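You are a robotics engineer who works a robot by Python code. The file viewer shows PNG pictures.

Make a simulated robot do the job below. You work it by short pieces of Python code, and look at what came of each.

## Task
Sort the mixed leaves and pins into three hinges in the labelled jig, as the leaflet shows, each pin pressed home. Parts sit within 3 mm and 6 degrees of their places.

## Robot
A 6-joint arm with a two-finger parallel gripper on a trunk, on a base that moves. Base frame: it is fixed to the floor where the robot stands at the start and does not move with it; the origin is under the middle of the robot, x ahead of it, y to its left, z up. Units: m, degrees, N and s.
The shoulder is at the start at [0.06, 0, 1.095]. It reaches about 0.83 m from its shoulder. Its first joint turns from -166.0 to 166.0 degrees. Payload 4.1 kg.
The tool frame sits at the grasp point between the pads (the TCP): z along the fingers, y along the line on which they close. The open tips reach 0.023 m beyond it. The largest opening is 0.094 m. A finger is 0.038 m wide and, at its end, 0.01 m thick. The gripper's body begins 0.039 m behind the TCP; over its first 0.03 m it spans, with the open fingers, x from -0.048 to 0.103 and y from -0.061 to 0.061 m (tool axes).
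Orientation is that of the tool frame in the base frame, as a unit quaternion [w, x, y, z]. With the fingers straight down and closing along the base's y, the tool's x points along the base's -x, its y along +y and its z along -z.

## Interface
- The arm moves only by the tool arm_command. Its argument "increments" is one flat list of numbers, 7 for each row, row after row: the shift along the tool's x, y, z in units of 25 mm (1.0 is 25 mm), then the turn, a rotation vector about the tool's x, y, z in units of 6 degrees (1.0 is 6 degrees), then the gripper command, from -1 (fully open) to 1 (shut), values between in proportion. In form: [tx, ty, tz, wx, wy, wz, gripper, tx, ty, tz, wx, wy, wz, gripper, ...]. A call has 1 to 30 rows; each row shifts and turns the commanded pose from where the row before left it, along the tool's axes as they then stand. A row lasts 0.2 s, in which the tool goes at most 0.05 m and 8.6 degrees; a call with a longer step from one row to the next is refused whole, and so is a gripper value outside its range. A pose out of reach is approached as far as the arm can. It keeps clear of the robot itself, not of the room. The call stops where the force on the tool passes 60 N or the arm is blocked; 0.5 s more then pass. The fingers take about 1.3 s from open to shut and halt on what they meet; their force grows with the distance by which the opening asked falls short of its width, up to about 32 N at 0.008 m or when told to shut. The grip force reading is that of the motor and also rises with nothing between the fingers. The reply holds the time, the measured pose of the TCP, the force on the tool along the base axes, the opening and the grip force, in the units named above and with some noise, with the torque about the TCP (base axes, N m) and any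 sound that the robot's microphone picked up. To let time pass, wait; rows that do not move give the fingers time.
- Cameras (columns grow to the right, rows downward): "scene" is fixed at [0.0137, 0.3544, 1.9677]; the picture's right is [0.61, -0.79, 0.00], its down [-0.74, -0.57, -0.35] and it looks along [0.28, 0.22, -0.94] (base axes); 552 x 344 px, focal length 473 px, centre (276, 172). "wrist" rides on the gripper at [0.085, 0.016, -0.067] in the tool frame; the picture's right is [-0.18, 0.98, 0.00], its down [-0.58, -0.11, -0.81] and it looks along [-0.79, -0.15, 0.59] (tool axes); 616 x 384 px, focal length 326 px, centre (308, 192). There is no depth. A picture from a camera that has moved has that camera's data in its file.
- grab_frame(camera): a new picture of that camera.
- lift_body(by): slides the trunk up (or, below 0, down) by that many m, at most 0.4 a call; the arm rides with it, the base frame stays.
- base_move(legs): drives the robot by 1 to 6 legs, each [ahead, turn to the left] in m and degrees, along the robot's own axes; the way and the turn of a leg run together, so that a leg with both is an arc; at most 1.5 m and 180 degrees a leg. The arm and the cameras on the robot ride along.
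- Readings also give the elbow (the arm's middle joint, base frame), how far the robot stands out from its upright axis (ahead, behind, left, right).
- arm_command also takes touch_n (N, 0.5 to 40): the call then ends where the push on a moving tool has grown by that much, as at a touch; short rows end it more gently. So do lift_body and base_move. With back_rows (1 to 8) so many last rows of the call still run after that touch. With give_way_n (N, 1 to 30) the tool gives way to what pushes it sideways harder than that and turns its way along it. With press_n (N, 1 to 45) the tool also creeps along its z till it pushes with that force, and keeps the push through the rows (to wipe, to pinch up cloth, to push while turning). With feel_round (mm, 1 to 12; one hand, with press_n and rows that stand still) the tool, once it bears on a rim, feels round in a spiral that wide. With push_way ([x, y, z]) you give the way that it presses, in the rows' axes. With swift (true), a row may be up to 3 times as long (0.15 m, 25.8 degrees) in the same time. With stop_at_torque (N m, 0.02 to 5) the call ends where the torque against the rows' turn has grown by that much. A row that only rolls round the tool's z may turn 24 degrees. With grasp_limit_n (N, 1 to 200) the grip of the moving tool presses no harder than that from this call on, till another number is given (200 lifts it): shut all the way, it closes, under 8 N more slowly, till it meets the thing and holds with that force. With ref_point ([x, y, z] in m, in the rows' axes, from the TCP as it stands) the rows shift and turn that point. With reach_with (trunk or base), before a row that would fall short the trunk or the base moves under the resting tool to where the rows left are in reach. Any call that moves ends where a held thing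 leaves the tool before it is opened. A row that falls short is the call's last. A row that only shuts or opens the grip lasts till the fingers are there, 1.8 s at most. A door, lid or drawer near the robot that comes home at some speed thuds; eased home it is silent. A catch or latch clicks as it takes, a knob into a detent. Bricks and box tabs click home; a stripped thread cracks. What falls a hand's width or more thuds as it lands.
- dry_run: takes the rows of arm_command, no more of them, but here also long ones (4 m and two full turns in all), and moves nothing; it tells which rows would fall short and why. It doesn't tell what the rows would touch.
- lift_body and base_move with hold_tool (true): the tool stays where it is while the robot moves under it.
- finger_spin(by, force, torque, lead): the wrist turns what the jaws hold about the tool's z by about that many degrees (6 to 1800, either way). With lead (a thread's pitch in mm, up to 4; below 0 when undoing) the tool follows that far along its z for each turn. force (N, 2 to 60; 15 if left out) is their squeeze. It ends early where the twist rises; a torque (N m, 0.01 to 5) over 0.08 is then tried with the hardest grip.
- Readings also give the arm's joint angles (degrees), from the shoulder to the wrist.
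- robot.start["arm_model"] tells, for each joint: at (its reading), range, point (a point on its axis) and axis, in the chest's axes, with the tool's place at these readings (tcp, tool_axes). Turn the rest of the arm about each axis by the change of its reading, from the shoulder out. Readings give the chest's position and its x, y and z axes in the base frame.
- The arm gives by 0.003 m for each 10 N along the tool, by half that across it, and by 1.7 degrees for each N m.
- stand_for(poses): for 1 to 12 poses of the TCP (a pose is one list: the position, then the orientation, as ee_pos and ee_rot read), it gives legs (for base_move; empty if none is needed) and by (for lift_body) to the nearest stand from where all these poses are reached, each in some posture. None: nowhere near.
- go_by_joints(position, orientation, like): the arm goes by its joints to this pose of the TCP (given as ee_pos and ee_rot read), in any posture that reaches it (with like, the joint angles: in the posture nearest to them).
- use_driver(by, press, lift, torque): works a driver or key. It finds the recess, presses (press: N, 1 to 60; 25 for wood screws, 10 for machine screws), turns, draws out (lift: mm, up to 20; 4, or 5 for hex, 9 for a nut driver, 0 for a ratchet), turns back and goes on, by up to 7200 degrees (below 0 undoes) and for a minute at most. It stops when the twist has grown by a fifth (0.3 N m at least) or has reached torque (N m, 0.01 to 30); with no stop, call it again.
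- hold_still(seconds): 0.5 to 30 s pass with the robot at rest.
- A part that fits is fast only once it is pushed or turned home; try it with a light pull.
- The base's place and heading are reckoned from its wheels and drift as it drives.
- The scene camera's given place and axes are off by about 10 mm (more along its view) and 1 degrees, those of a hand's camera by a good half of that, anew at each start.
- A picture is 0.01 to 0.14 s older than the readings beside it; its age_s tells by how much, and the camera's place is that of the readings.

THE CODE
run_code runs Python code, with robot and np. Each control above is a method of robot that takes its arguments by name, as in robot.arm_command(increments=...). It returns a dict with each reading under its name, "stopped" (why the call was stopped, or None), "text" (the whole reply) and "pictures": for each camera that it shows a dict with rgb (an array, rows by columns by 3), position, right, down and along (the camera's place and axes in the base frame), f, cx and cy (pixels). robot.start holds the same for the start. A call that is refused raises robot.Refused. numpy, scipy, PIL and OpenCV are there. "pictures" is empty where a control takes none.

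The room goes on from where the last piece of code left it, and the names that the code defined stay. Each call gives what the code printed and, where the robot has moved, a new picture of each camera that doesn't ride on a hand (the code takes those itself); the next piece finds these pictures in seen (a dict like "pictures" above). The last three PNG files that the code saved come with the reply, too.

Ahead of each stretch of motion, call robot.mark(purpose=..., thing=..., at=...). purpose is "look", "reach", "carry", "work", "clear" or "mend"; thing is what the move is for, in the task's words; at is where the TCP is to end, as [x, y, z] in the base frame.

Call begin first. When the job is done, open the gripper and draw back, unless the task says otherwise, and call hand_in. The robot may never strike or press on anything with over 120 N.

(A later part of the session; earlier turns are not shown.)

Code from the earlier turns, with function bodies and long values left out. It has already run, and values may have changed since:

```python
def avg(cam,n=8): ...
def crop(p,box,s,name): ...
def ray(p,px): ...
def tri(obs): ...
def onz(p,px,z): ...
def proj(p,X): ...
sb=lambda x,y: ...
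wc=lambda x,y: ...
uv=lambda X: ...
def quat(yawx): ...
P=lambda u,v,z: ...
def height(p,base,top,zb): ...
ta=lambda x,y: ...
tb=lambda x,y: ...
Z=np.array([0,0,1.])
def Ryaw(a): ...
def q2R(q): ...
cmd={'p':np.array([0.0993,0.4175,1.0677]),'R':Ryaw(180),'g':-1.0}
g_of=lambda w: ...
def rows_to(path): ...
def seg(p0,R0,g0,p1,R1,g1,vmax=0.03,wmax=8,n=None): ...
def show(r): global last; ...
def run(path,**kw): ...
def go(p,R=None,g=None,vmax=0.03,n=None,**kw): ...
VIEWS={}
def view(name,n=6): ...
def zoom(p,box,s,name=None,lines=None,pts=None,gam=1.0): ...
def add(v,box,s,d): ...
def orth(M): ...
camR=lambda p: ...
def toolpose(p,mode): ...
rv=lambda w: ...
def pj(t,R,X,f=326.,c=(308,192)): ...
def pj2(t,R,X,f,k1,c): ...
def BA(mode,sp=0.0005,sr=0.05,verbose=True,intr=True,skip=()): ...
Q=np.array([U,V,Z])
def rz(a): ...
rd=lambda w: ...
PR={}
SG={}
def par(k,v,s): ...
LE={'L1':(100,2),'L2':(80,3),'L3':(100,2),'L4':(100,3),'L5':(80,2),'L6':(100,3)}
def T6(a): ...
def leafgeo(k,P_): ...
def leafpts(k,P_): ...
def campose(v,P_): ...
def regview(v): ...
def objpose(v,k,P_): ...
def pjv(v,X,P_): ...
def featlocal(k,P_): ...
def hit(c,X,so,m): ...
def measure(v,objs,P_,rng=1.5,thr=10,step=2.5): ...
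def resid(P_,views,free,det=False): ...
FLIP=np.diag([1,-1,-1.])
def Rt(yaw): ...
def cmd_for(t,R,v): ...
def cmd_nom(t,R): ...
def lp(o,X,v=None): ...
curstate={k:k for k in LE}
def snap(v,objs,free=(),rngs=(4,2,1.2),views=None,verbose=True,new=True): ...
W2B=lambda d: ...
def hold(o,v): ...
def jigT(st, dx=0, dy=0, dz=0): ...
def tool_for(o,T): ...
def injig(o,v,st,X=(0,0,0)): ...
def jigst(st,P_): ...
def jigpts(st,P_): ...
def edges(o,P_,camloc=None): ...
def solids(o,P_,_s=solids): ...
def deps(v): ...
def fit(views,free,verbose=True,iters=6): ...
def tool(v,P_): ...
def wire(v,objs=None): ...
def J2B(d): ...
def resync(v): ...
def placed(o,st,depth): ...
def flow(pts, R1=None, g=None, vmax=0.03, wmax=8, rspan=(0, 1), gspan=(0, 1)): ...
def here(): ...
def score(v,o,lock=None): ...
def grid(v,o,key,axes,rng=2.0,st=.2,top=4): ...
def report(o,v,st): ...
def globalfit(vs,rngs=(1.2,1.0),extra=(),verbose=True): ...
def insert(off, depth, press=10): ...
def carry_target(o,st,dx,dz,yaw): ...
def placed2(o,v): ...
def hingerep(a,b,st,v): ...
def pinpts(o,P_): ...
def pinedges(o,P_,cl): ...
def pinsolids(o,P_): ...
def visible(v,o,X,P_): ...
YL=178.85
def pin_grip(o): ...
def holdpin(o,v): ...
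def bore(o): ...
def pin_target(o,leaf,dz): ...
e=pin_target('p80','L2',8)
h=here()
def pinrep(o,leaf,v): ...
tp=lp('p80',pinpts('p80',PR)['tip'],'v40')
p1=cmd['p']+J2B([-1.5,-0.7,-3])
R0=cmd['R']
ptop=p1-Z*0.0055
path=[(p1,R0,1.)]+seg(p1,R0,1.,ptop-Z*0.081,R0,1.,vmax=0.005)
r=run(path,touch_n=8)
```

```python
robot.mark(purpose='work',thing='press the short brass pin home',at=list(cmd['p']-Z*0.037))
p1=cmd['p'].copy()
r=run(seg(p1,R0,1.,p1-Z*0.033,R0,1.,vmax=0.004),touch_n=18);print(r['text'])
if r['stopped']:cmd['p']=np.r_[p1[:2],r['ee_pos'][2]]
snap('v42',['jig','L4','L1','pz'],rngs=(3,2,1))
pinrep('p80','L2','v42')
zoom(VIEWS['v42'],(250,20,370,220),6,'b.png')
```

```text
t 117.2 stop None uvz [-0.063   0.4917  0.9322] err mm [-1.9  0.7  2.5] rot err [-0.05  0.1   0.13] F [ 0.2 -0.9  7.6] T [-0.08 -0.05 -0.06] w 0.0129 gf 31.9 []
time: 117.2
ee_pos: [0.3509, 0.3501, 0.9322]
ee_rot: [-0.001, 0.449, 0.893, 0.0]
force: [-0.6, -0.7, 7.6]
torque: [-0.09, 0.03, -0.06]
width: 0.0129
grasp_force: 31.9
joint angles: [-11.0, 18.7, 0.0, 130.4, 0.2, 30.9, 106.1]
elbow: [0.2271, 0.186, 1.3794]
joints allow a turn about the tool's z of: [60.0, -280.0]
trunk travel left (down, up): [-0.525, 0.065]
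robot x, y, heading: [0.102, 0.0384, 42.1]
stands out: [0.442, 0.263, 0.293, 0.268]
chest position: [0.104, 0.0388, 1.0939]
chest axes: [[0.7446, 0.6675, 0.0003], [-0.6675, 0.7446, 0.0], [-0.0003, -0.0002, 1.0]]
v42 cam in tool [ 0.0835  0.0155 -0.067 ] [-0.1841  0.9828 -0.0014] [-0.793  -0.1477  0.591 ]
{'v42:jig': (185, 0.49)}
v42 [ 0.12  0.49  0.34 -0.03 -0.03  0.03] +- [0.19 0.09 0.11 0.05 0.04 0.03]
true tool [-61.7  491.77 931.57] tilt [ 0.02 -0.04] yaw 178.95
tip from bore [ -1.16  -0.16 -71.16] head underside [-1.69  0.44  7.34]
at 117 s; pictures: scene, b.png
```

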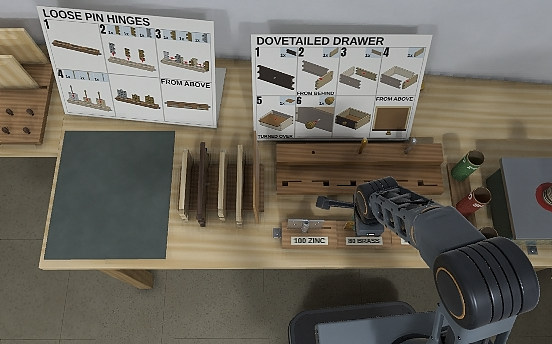

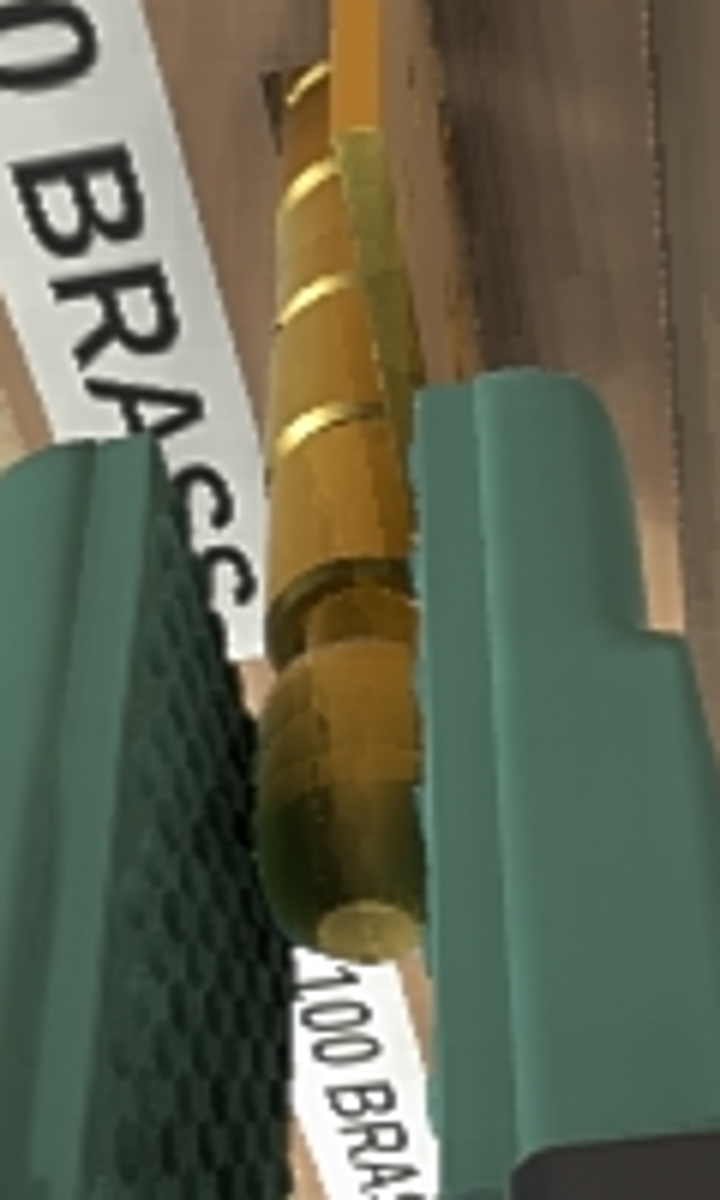

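```python
rows=rows_to([(cmd['p']+J2B([0.8,0,0]),R0,1.)]*6)
r=robot.arm_command(increments=rows,press_n=25);show(r);print(r['text'])
cmd['p']=np.r_[(cmd['p']+J2B([0.8,0,0]))[:2],r['ee_pos'][2]]
snap('v43',['jig'],rngs=(3,2,1))
pinrep('p80','L2','v43')
zoom(VIEWS['v43'],(250,20,370,220),6,'b.png',gam=.8)
```

```text
t 118.8 stop None uvz [-0.0616  0.4909  0.9232] err mm [-0.5 -0.1 -6.5] rot err [0.21 0.1  0.03] F [ 0.5 -2.8 21.2] T [-0.06 -0.17 -0.03] w 0.013 gf 31.7 [('heard', 'snap')]
time: 118.8
ee_pos: [0.3512, 0.3485, 0.9232]
ee_rot: [0.0, 0.45, 0.893, 0.002]
force: [-1.9, -2.1, 21.2]
mean force: [-1.37, -1.25, 15.89]
torque: [-0.17, -0.06, -0.03]
width: 0.013
grasp_force: 31.7
joint angles: [-11.0, 20.3, 0.0, 130.3, 0.0, 29.3, 106.3]
elbow: [0.2321, 0.1931, 1.3782]
joints allow a turn about the tool's z of: [60.0, -280.0]
trunk travel left (down, up): [-0.525, 0.065]
robot x, y, heading: [0.102, 0.0384, 42.1]
stands out: [0.442, 0.263, 0.293, 0.268]
chest position: [0.1026, 0.0392, 1.0956]
chest axes: [[0.7446, 0.6675, 0.0012], [-0.6675, 0.7446, 0.0001], [-0.0008, -0.0008, 1.0]]
heard: snap
v43 cam in tool [ 0.0844  0.0181 -0.0676] [-0.1819  0.9832  0.0011] [-0.7935 -0.1475  0.5903]
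{'v43:jig': (179, 0.35)}
v43 [ 0.45  0.56 -0.46 -0.02 -0.03 -0.01] +- [0.16 0.08 0.11 0.05 0.04 0.03]
true tool [-60.4  492.18 922.83] tilt [ 0.14 -0.05] yaw 178.94
tip from bore [  0.15   0.49 -79.9 ] head underside [-0.4   0.93 -1.4 ]
at 119 s; pictures: scene, b.png
```

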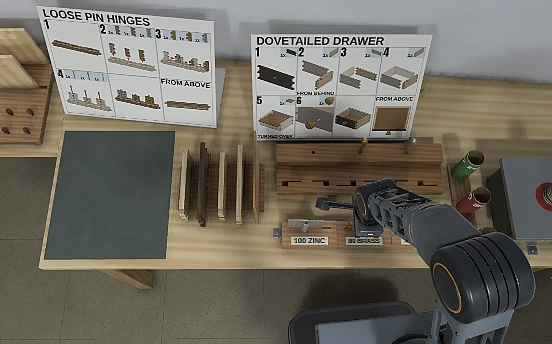

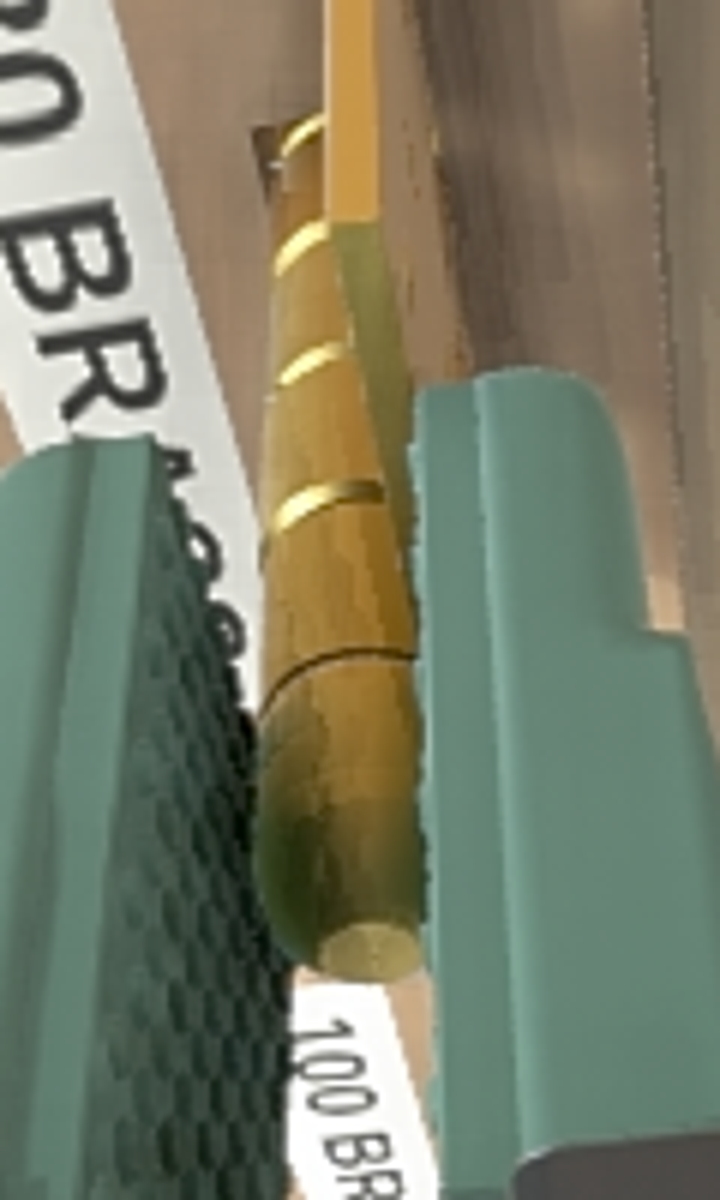

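```python
cmd['p'][2]=0.9228-0.0064
robot.mark(purpose='work',thing='light pull on the short brass pin',at=list(cmd['p']+Z*0.0085))
r=run([(cmd['p']+Z*0.004,R0,1.),(cmd['p']+Z*0.007,R0,1.),(cmd['p']+Z*0.0087,R0,1.)])
snap('v44',['jig'],rngs=(3,2,1))
pinrep('p80','L2','v44')
zoom(VIEWS['v44'],(250,20,370,220),6,'b.png',gam=.8)
```

```text
t 119.8 stop None uvz [-0.0614  0.4907  0.9236] err mm [-1.1 -0.3 -1.5] rot err [0.   0.   0.13] F [ 0.5  0.3 -2.4] T [ 0.02 -0.01 -0.01] w 0.013 gf 31.9 []
v44 cam in tool [ 0.0852  0.0175 -0.0672] [-0.1846  0.9828  0.0004] [-0.7914 -0.1489  0.593 ]
{'v44:jig': (176, 0.45)}
v44 [ 0.35  0.68 -0.65 -0.02 -0.01  0.06] +- [0.21 0.08 0.11 0.05 0.04 0.03]
true tool [-60.75 491.9  923.32] tilt [0.01 0.04] yaw 178.95
tip from bore [ -0.36  -0.05 -79.42] head underside [-0.78  0.57 -0.93]
at 120 s; pictures: scene, b.png
```

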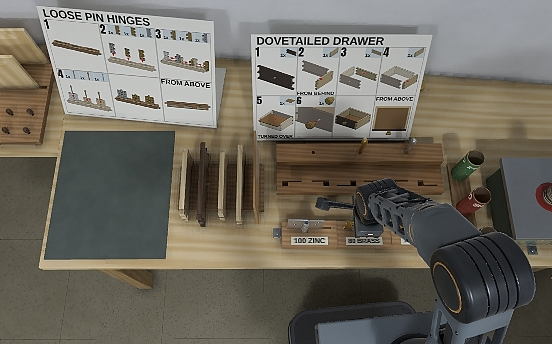

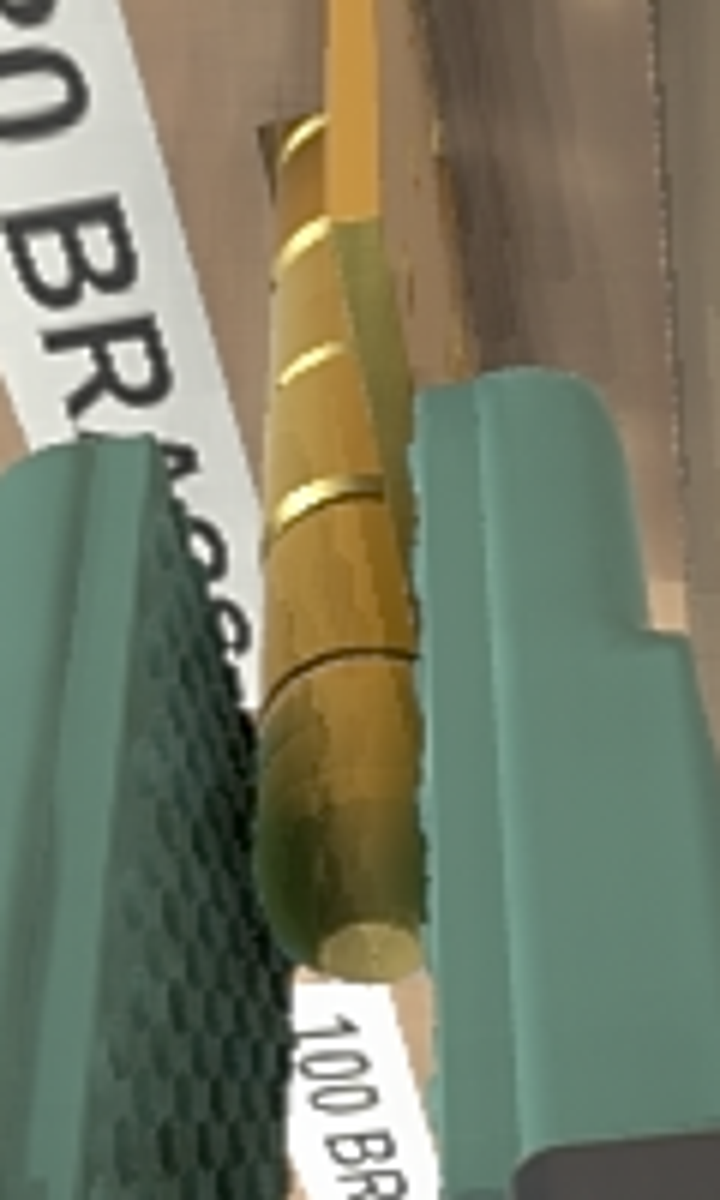

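```python
def placedpin(o,leaf):
    par(o+'j',list(bore(leaf))+[0,0,0],[.6,.6,.6,.7,.7,.01]);curstate[o]=o+'j'
placedpin('p80','L2')
robot.mark(purpose='clear',thing='short brass pin',at=list(cmd['p']+Z*0.03))
r=run([(cmd['p']-Z*0.0006,R0,g_of(0.032))])
def pin_grip(o): return lp(o,[0,0,0])+Rt(YL)@np.array([7,0,-25.8])
g=pin_grip('p100')+[0,-0.9,0.3];h=here();print(g,h)
robot.mark(purpose='reach',thing='long brass pin',at=list(W2B(g)))
path=flow([h+[0,0,22],h+[2,25,38],g+[-3,-35,34],g+[0,0,24],g+[0,0,10],g],Q.T@Rt(YL),g_of(0.032),rspan=(.15,.7),vmax=0.024)
print(np.array([Q@p[0]*1000 for p in path]).round(0).tolist())
r=run(path)
snap('v45',['jig','L4','L1','pz'],rngs=(3,2,1),verbose=False)
snap('v45',['jig','L4','L1','p100','pz'],rngs=(3,2,1),new=False)
print(pin_grip('p100'))
zoom(VIEWS['v45'],(0,0,616,300),2.5,'a.png',lines=wire('v45'))
```

```text
t 120.5 stop None uvz [-0.0615  0.4905  0.9234] err mm [-1.2 -0.5 -1.1] rot err [0.   0.   0.13] F [1.  0.9 0.2] T [-0.03  0.05  0.01] w 0.0321 gf 0.0 []
[-43.87110391 690.37838861 942.89604031] [-60.28005205 490.96810284 924.5       ]
[[-60.0, 491.0, 937.0], [-60.0, 498.0, 955.0], [-58.0, 521.0, 964.0], [-56.0, 543.0, 968.0], [-54.0, 565.0, 971.0], [-52.0, 589.0, 974.0], [-50.0, 612.0, 976.0], [-49.0, 636.0, 977.0], [-47.0, 659.0, 977.0], [-44.0, 685.0, 971.0], [-44.0, 690.0, 954.0], [-44.0, 690.0, 943.0]]
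t 123.3 stop None uvz [-0.0431  0.6901  0.9407] err mm [ 0.8 -0.3 -2.2] rot err [0.   0.   0.13] F [ 0.4 -0.5 -0.1] T [-0.02 -0.01  0.02] w 0.0321 gf 0.0 []
v45 cam in tool [ 0.0867  0.0166 -0.0669] [-0.1845  0.9828 -0.0003] [-0.7912 -0.1483  0.5935]
true tool [-41.58 690.19 940.33] tilt [0.09 0.14] yaw 178.9
{'v45:jig': (198, 0.36), 'v45:L4': (62, 0.72), 'v45:L1': (23, 0.54), 'v45:p100': (63, 0.49), 'v45:pz': (23, 0.98)}
v45 [ 1.94  0.55 -0.88 -0.1   0.05 -0.01] +- [0.12 0.04 0.12 0.03 0.03 0.02]
true tool [-42.03 690.93 940.31] tilt [-0.03  0.12] yaw 178.88
[-43.87110391 691.27838861 942.59604031]
at 123 s; pictures: scene, a.png
```

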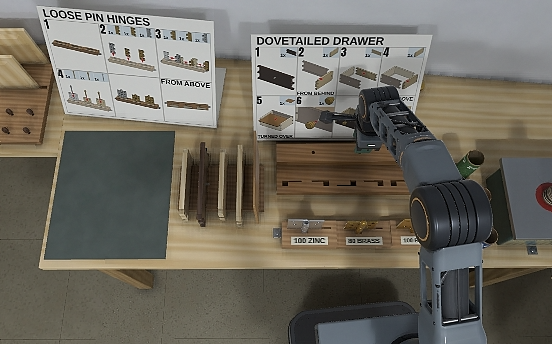

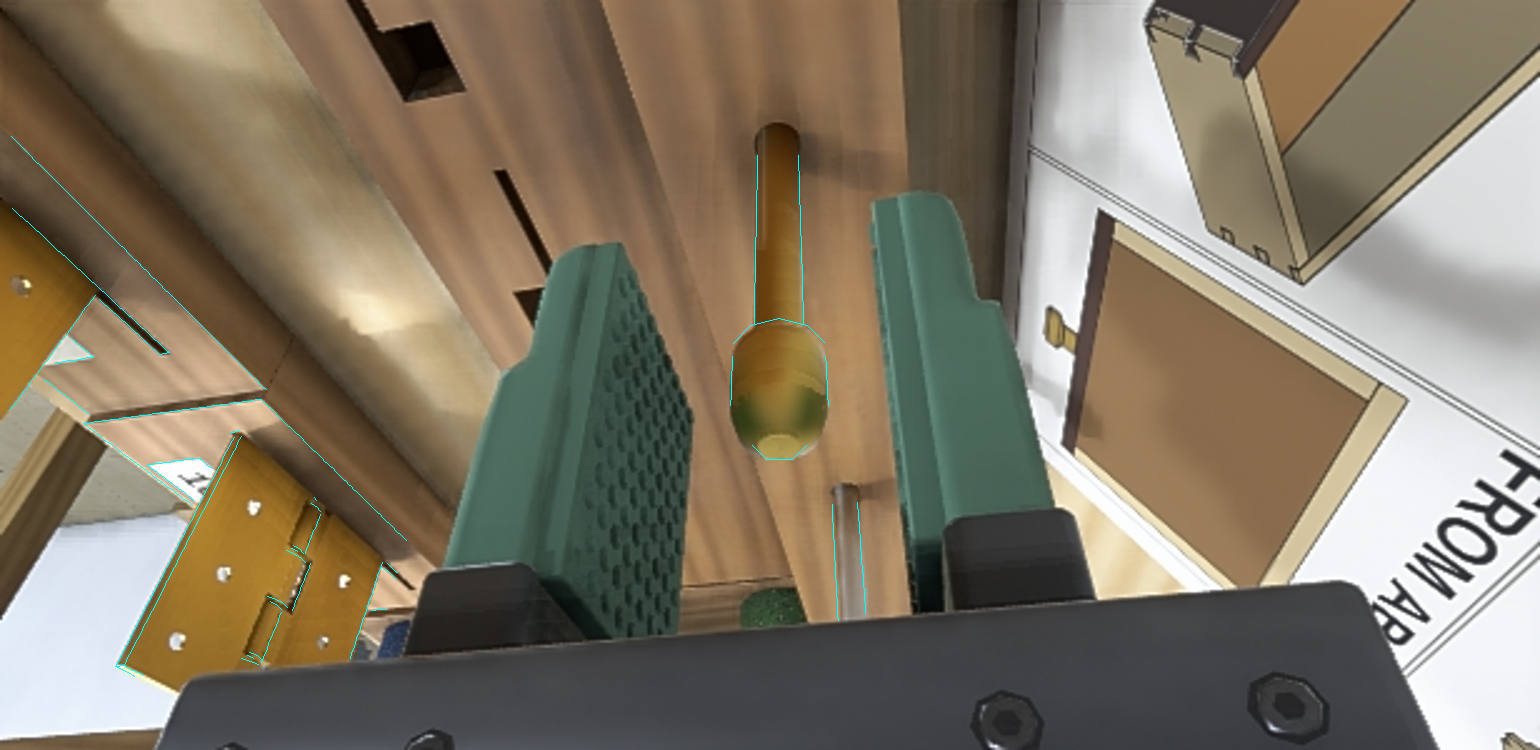

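```python
def take_and_carry(o,leaf,v,d,via,objs):
    p1=cmd['p']+W2B(d)
    r=run([(p1,cmd['R'],g_of(0.022)),(p1,cmd['R'],1.0)])
    snap(v,objs,rngs=(3,2,1),verbose=False)
    holdpin(o,v)
    e=pin_target(o,leaf,8)+[-0.8,-0.5,0];print(e)
    robot.mark(purpose='carry',thing={'p100':'long brass pin','pz':'zinc pin'}[o],at=list(W2B(e-[0,0,106])))
    h=here()
    path=flow([h+[0,0,25],h+[0,0,50]]+via(h,e)+[e],Q.T@Rt(YL),rspan=(.3,.8),vmax=0.026);path.append(path[-1])
    print(np.array([Q@p[0]*1000 for p in path]).round(0).tolist())
    return run(path)
r=take_and_carry('p100','L4','v46',[-1.6,0.3,2.1],lambda h,e:[h+[15,-26,82],e+[-18,32,4]],['jig','L4','L1','pz'])
snap('v47',['jig'],rngs=(3,2,1))
zoom(VIEWS['v47'],(0,0,616,300),2.5,'a.png',lines=wire('v47'))
zoom(VIEWS['v47'],(250,0,370,200),6,'b.png',lines=wire('v47'))
zoom(VIEWS['v47'],(270,0,350,90),12,'c.png')
```

```text
t 124.1 stop None uvz [-0.0448  0.691   0.9422] err mm [ 0.7  0.3 -2.8] rot err [0.   0.   0.13] F [ 0.3  0.8 -0.1] T [-0.03  0.04  0.03] w 0.0133 gf 31.7 []
v46 cam in tool [ 0.0849  0.0169 -0.0678] [-0.1834  0.983  -0.0003] [-0.7909 -0.1474  0.5939]
true tool [-43.69 691.65 942.94] tilt [0.07 0.12] yaw 178.89
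in hand from rack [ -6.88   0.41 -26.13] [0.12 0.23]
[  73.46421221  488.70369961 1051.48251485]
[[-45.0, 691.0, 958.0], [-45.0, 691.0, 983.0], [-43.0, 687.0, 1006.0], [-33.0, 669.0, 1025.0], [-23.0, 651.0, 1033.0], [-11.0, 632.0, 1039.0], [2.0, 611.0, 1045.0], [15.0, 588.0, 1049.0], [29.0, 566.0, 1053.0], [42.0, 543.0, 1055.0], [55.0, 521.0, 1055.0], [67.0, 500.0, 1053.0], [73.0, 489.0, 1051.0], [73.0, 489.0, 1051.0]]
t 127.2 stop None uvz [0.0731 0.4887 1.0493] err mm [-0.4 -0.1 -2.2] rot err [0.   0.   0.13] F [ 0.9  0.5 -0.7] T [0. 0. 0.] w 0.0133 gf 31.8 []
v47 cam in tool [ 0.0842  0.0161 -0.0666] [-0.1844  0.9829  0.    ] [-0.7909 -0.1484  0.5937]
{'v47:jig': (117, 0.42)}
v47 [ 0.23  0.57  0.58  0.01 -0.01  0.03] +- [0.26 0.19 0.31 0.05 0.05 0.05]
true tool [  73.64  489.26 1050.26] tilt [0.07 0.08] yaw 178.93
at 127 s; pictures: scene, a.png, b.png, c.png
```

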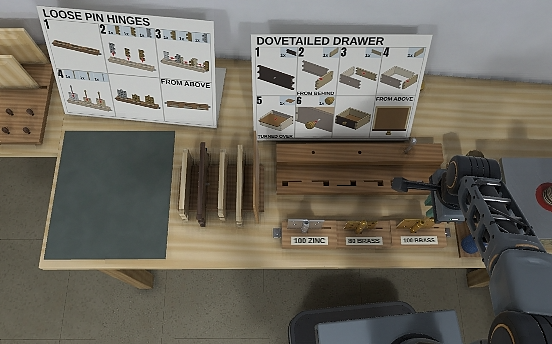

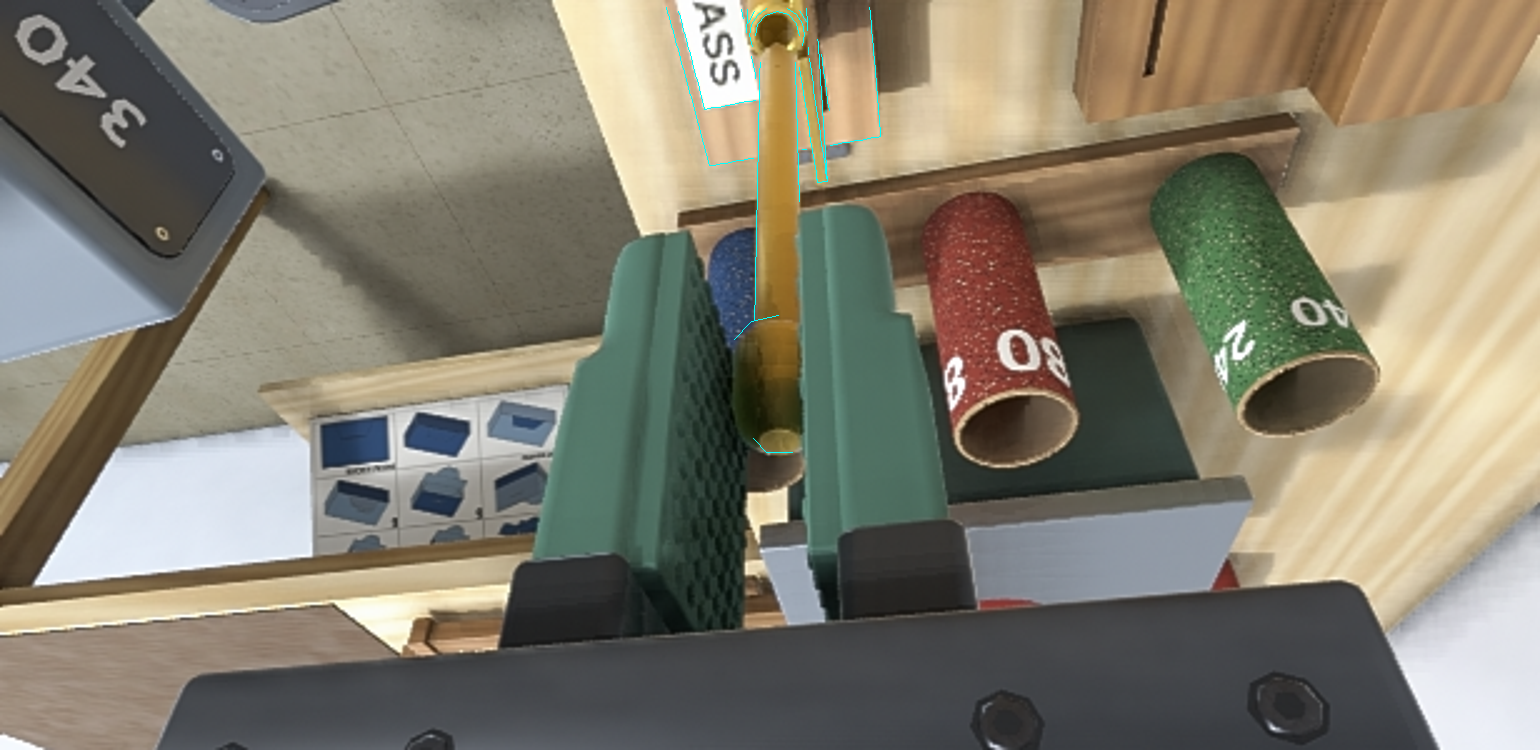

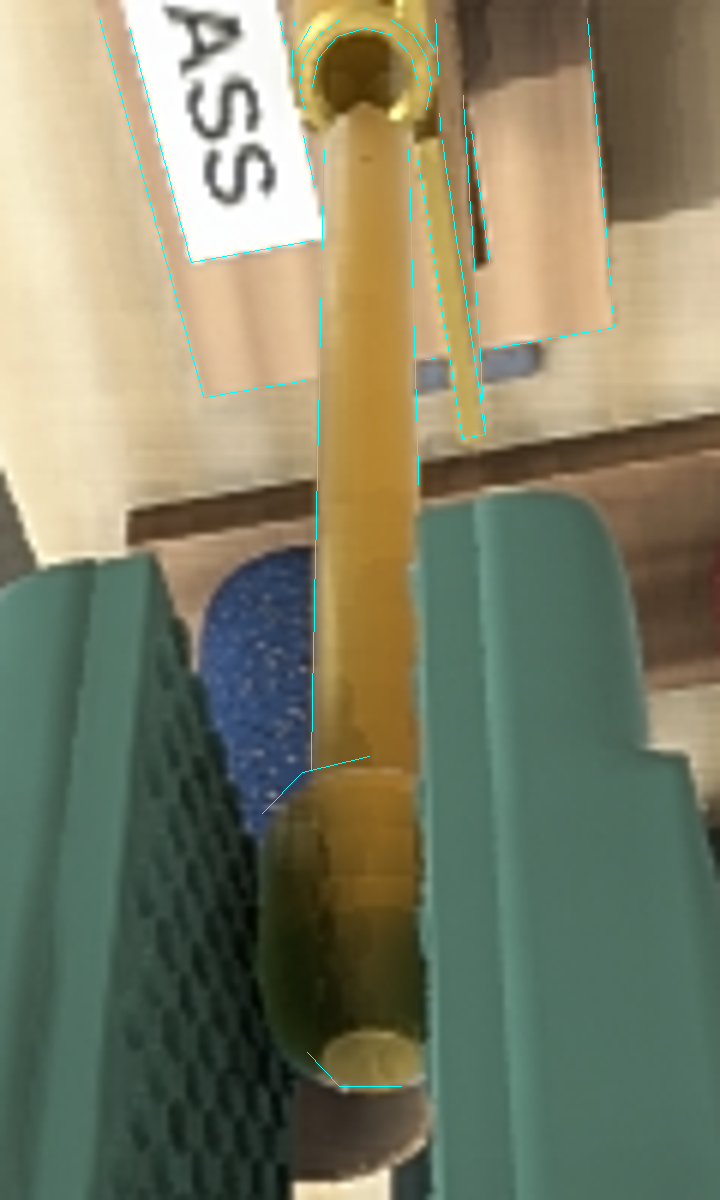

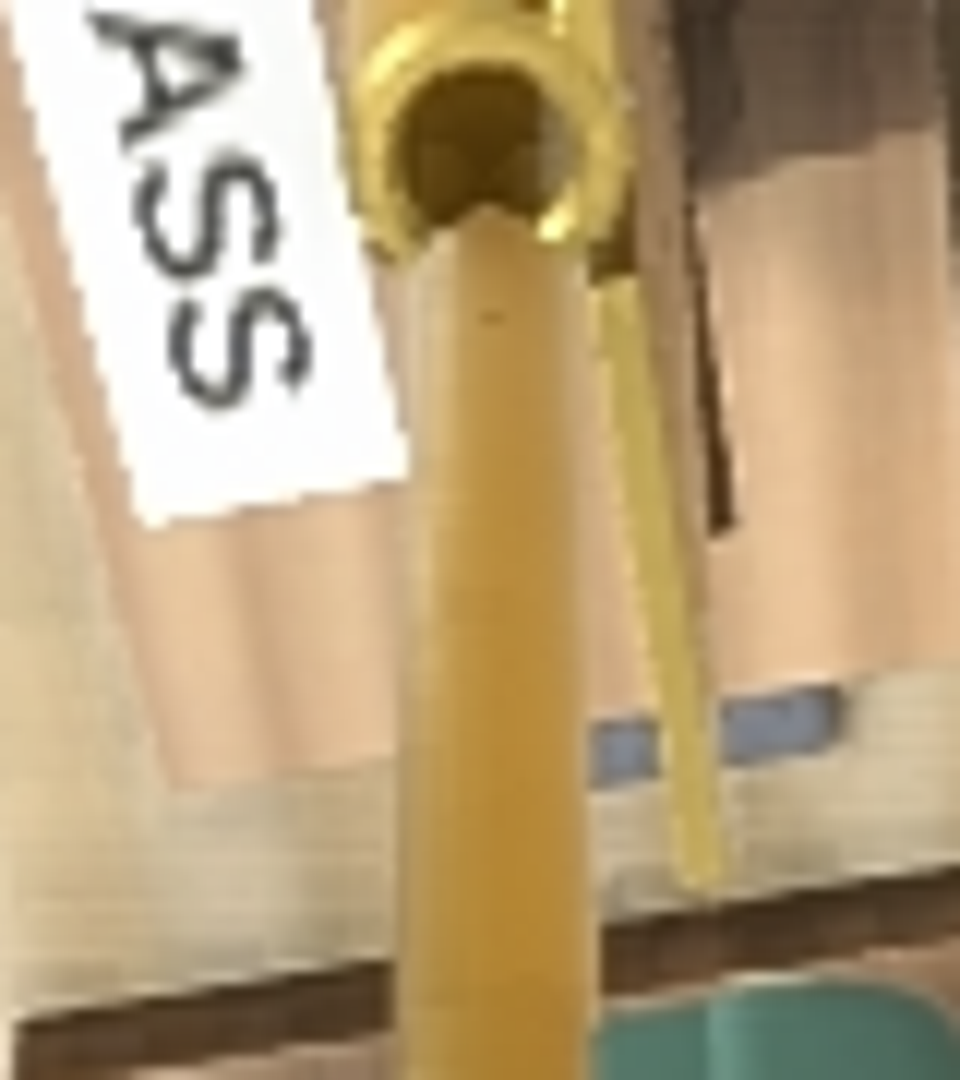

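```python
add('v47',(270,0),12,dict(L4_k3=(489,148),L1_top_out=(703,892)))
SG['L4j'][1][4]=.15;SG['hp100'][1][4]=.2
snap('v47',['jig','L4','L1','p100'],free=['hp100','L4j','L1j'],rngs=(2,1.2,1),new=False,views=['v47','v45','v28'])
tip,hd=pinrep('p100','L4','v47');hingerep('L4','L1','b100','v47')
```

```text
{'v47:pt': (4, 1.44), 'v47:jig': (113, 0.41), 'v47:L4': (17, 0.47), 'v47:L1': (48, 0.59), 'v47:p100': (67, 0.41), 'v45:jig': (198, 0.36), 'v45:L4': (62, 0.17), 'v45:L1': (23, 0.27), 'v45:p100': (63, 0.49), 'v45:pz': (23, 0.98), 'v28:jig': (311, 0.44), 'v28:L5': (61, 0.43), 'v28:L3': (119, 0.3)}
v47 [ 0.31  0.61  0.53 -0.   -0.    0.02] +- [0.24 0.19 0.3  0.05 0.04 0.05]
hp100 [ -7.4   -0.02 -26.03   0.38   0.28  -0.  ] +- [0.28 0.09 0.26 0.08 0.19 0.01]
L4j [ 81.82 488.78 818.36  -0.05  -0.1   -1.22] +- [0.23 0.28 0.2  0.17 0.11 0.28]
L1j [ 80.99 488.26 818.41  -0.01   0.05  -1.13] +- [0.22 0.29 0.19 0.15 0.14 0.22]
true tool [  73.71  489.29 1050.21] tilt [0.06 0.09] yaw 178.93
tip from bore [-0.28 -0.24  7.31] head underside [ -0.59   0.31 105.81]
L4 [[-0.16, 0.24], [-0.25, 0.28], [-0.33, 0.33]] z -19.05
L1 [[-0.98, -0.3], [-0.94, -0.29], [-0.91, -0.28]] z -19.0
at 127 s; pictures: none, as the robot has not moved
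```

```python
R0=cmd['R'];p1=cmd['p']+J2B([0.2,0.1,-3])
path=[(p1,R0,1.)]+seg(p1,R0,1.,p1-Z*0.099,R0,1.,vmax=0.005)
r=run(path,touch_n=16)
if r['stopped']:cmd['p']=np.r_[p1[:2],r['ee_pos'][2]]
snap('v48',['jig'],rngs=(3,2,1))
pinrep('p100','L4','v48')
zoom(VIEWS['v48'],(250,20,370,220),6,'b.png',gam=.8)
```

```text
t 131.8 stop None uvz [0.0721 0.4891 0.9494] err mm [-1.5  0.3 -0.1] rot err [-0.16 -0.2   0.03] F [1.3 0.4 7. ] T [-0.11 -0.16 -0.01] w 0.0133 gf 32.2 []
v48 cam in tool [ 0.084   0.0179 -0.0663] [-0.1834  0.983  -0.0012] [-0.7919 -0.147   0.5926]
{'v48:jig': (143, 0.35)}
v48 [ 0.81  0.05 -0.15 -0.01 -0.02  0.  ] +- [0.2  0.1  0.14 0.05 0.05 0.04]
true tool [ 73.81 489.7  948.88] tilt [-0.06 -0.22] yaw 178.86
tip from bore [  0.5   -0.09 -93.98] head underside [-0.36  0.66  4.52]
at 132 s; pictures: scene, b.png
```

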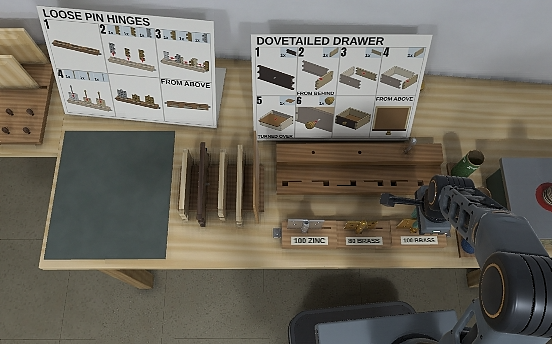

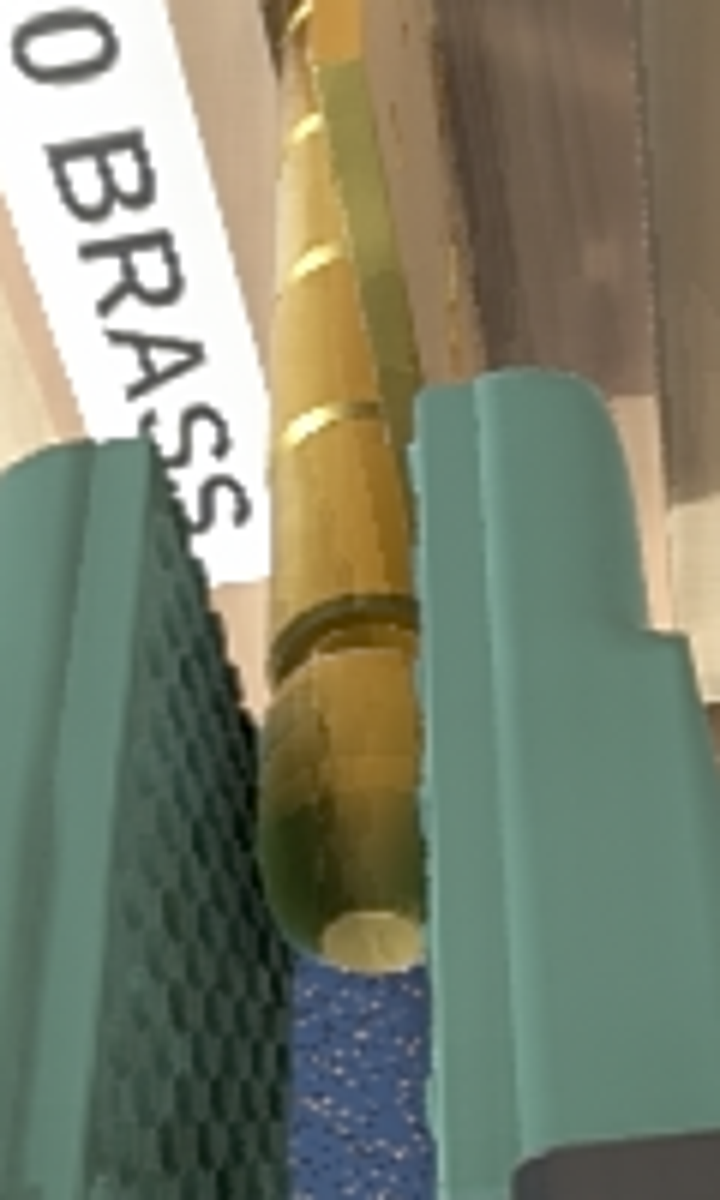

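```python
robot.mark(purpose='work',thing='press the long brass pin home',at=list(cmd['p']-Z*0.005))
r=robot.arm_command(increments=[0,0,0,0,0,0,1]*6,press_n=25);show(r)
cmd['p'][2]=r['ee_pos'][2]
snap('v49',['jig'],rngs=(3,2,1))
pinrep('p100','L4','v49')
zoom(VIEWS['v49'],(250,20,370,220),6,'b.png',gam=.8)
```

```text
t 133.2 stop None uvz [0.0722 0.489  0.9432] err mm [-1.4  0.2 -6.3] rot err [ 0.15 -0.05  0.03] F [-0.8 -1.9 22.9] T [-0.15 -0.06 -0.01] w 0.0134 gf 31.9 [('heard', 'snap')]
v49 cam in tool [ 0.083   0.0175 -0.0664] [-0.1853  0.9827  0.0002] [-0.7929 -0.1496  0.5907]
{'v49:jig': (132, 0.27)}
v49 [ 0.6   0.58 -0.13  0.   -0.01  0.03] +- [0.22 0.1  0.15 0.05 0.05 0.04]
true tool [ 74.   489.97 942.77] tilt [ 0.16 -0.18] yaw 178.78
tip from bore [   0.58    0.65 -100.09] head underside [-0.2   1.03 -1.59]
at 133 s; pictures: scene, b.png
```

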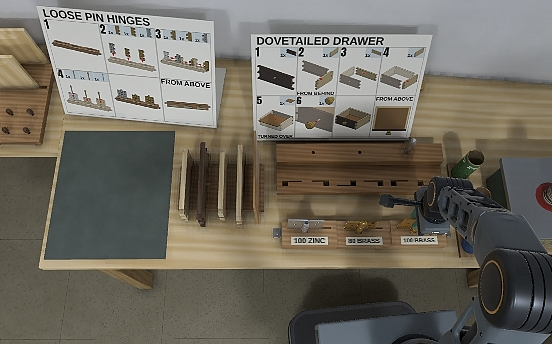

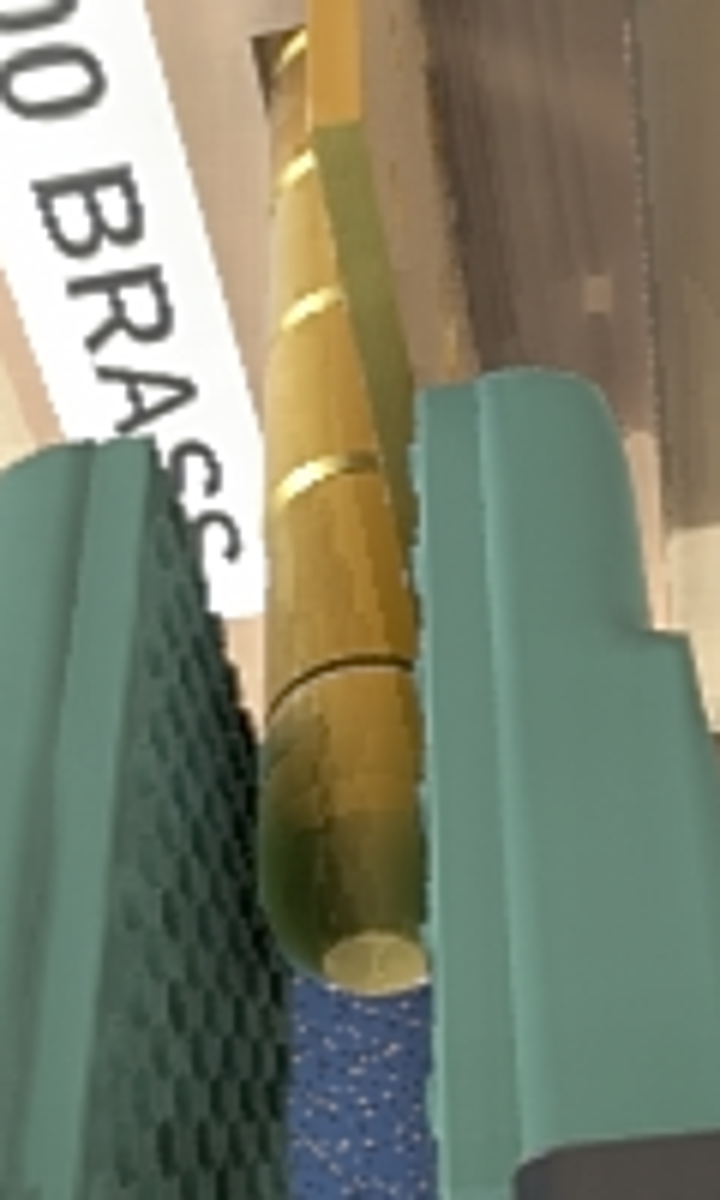

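```python
cmd['p'][2]=0.9428-0.0069
robot.mark(purpose='work',thing='light pull on the long brass pin',at=list(cmd['p']+Z*0.0095))
r=run([(cmd['p']+Z*0.004,R0,1.),(cmd['p']+Z*0.0075,R0,1.),(cmd['p']+Z*0.0096,R0,1.)])
snap('v50',['jig'],rngs=(3,2,1))
pinrep('p100','L4','v50')
zoom(VIEWS['v50'],(250,20,370,220),6,'b.png',gam=.8)
```

```text
t 134.0 stop None uvz [0.0737 0.4882 0.9429] err mm [ 0.  -0.6 -2.6] rot err [ 0.15 -0.05  0.03] F [-0.2  0.9 -1.8] T [ 0.06 -0.01 -0.02] w 0.0134 gf 32.4 []
v50 cam in tool [ 0.0853  0.0165 -0.067 ] [-0.1835  0.983  -0.0026] [-0.7924 -0.1463  0.5923]
{'v50:jig': (147, 0.33)}
v50 [ 0.55  0.41 -0.68 -0.01 -0.02  0.02] +- [0.17 0.1  0.14 0.05 0.05 0.04]
true tool [ 74.15 489.   942.93] tilt [ 0.33 -0.11] yaw 178.87
tip from bore [  0.58   0.07 -99.94] head underside [-0.07  0.15 -1.44]
at 134 s; pictures: scene, b.png
```

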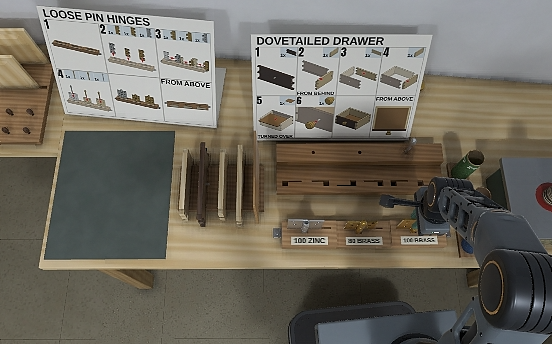

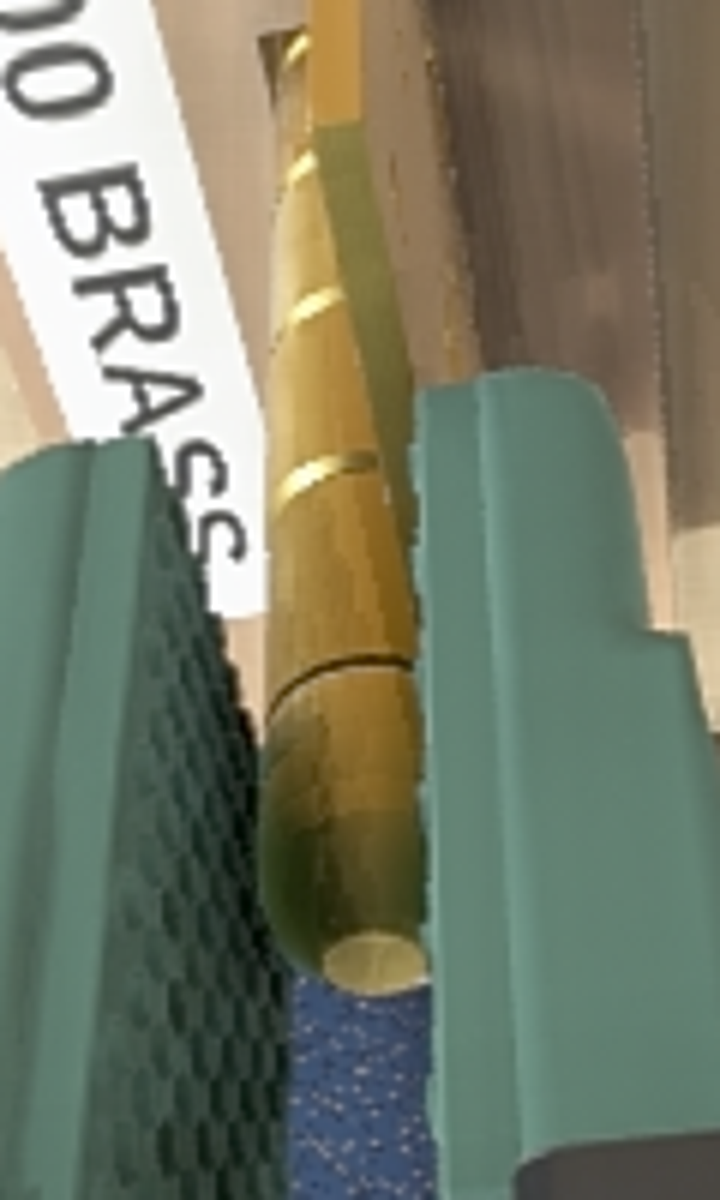

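```python
cmd['p']=W2B(tool('v50',PR)[0]+[0,0.2,0.6]);placedpin('p100','L4')
robot.mark(purpose='clear',thing='long brass pin',at=list(cmd['p']+Z*0.03))
r=run([(cmd['p'],R0,g_of(0.032))])
g=pin_grip('pz')+[-0.5,-0.5,0.3];h=here();print(g,h)
robot.mark(purpose='reach',thing='zinc pin',at=list(W2B(g)))
path=flow([h+[0,0,20],h+[0,25,34],g+[0,-35,34],g+[0,0,24],g+[0,0,10],g],Q.T@Rt(YL),g_of(0.032),rspan=(.15,.7),vmax=0.024)
print(np.array([Q@p[0]*1000 for p in path]).round(0).tolist())
r=run(path)
snap('v51',['jig'],rngs=(3,2,1),verbose=False)
zoom(VIEWS['v51'],(0,0,616,300),2.5,'b.png',lines=wire('v51'))
snap('v51',['jig','pz'],rngs=(4,3,2,1),new=False)
print(pin_grip('pz'))
zoom(VIEWS['v51'],(0,0,616,300),2.5,'a.png',lines=wire('v51'))
```

```text
t 134.8 stop None uvz [0.0721 0.4892 0.944 ] err mm [-2.1 -0.   0.5] rot err [ 0.15 -0.05  0.03] F [0.2 0.5 0.7] T [-0.   -0.02 -0.08] w 0.0318 gf 0.1 []
[ 75.91970586 687.54237031 942.77457413] [ 74.147609   489.20388357 943.5319074 ]
[[74.0, 489.0, 956.0], [74.0, 498.0, 973.0], [74.0, 521.0, 978.0], [74.0, 543.0, 978.0], [75.0, 565.0, 977.0], [75.0, 588.0, 977.0], [75.0, 612.0, 977.0], [76.0, 634.0, 977.0], [76.0, 657.0, 977.0], [76.0, 683.0, 971.0], [76.0, 688.0, 954.0], [76.0, 688.0, 943.0]]
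t 137.7 stop None uvz [0.0759 0.6899 0.9425] err mm [-0.   2.3 -0.3] rot err [ 0.05 -0.1   0.03] F [-1.   0.   0.3] T [-0.02  0.    0.02] w 0.0318 gf 0.1 []
v51 cam in tool [ 0.0861  0.0155 -0.066 ] [-0.1839  0.983  -0.003 ] [-0.7936 -0.1467  0.5906]
true tool [ 75.93 688.94 942.08] tilt [ 0.25 -0.27] yaw 178.83
{'v51:jig': (101, 0.22), 'v51:pz': (56, 0.55)}
v51 [ 0.75 -0.74 -0.78 -0.01 -0.02  0.03] +- [0.19 0.05 0.16 0.03 0.04 0.04]
true tool [ 76.35 688.24 941.39] tilt [ 0.22 -0.29] yaw 178.86
[ 76.41970586 688.04237031 942.47457413]
at 138 s; pictures: scene, b.png, a.png
```

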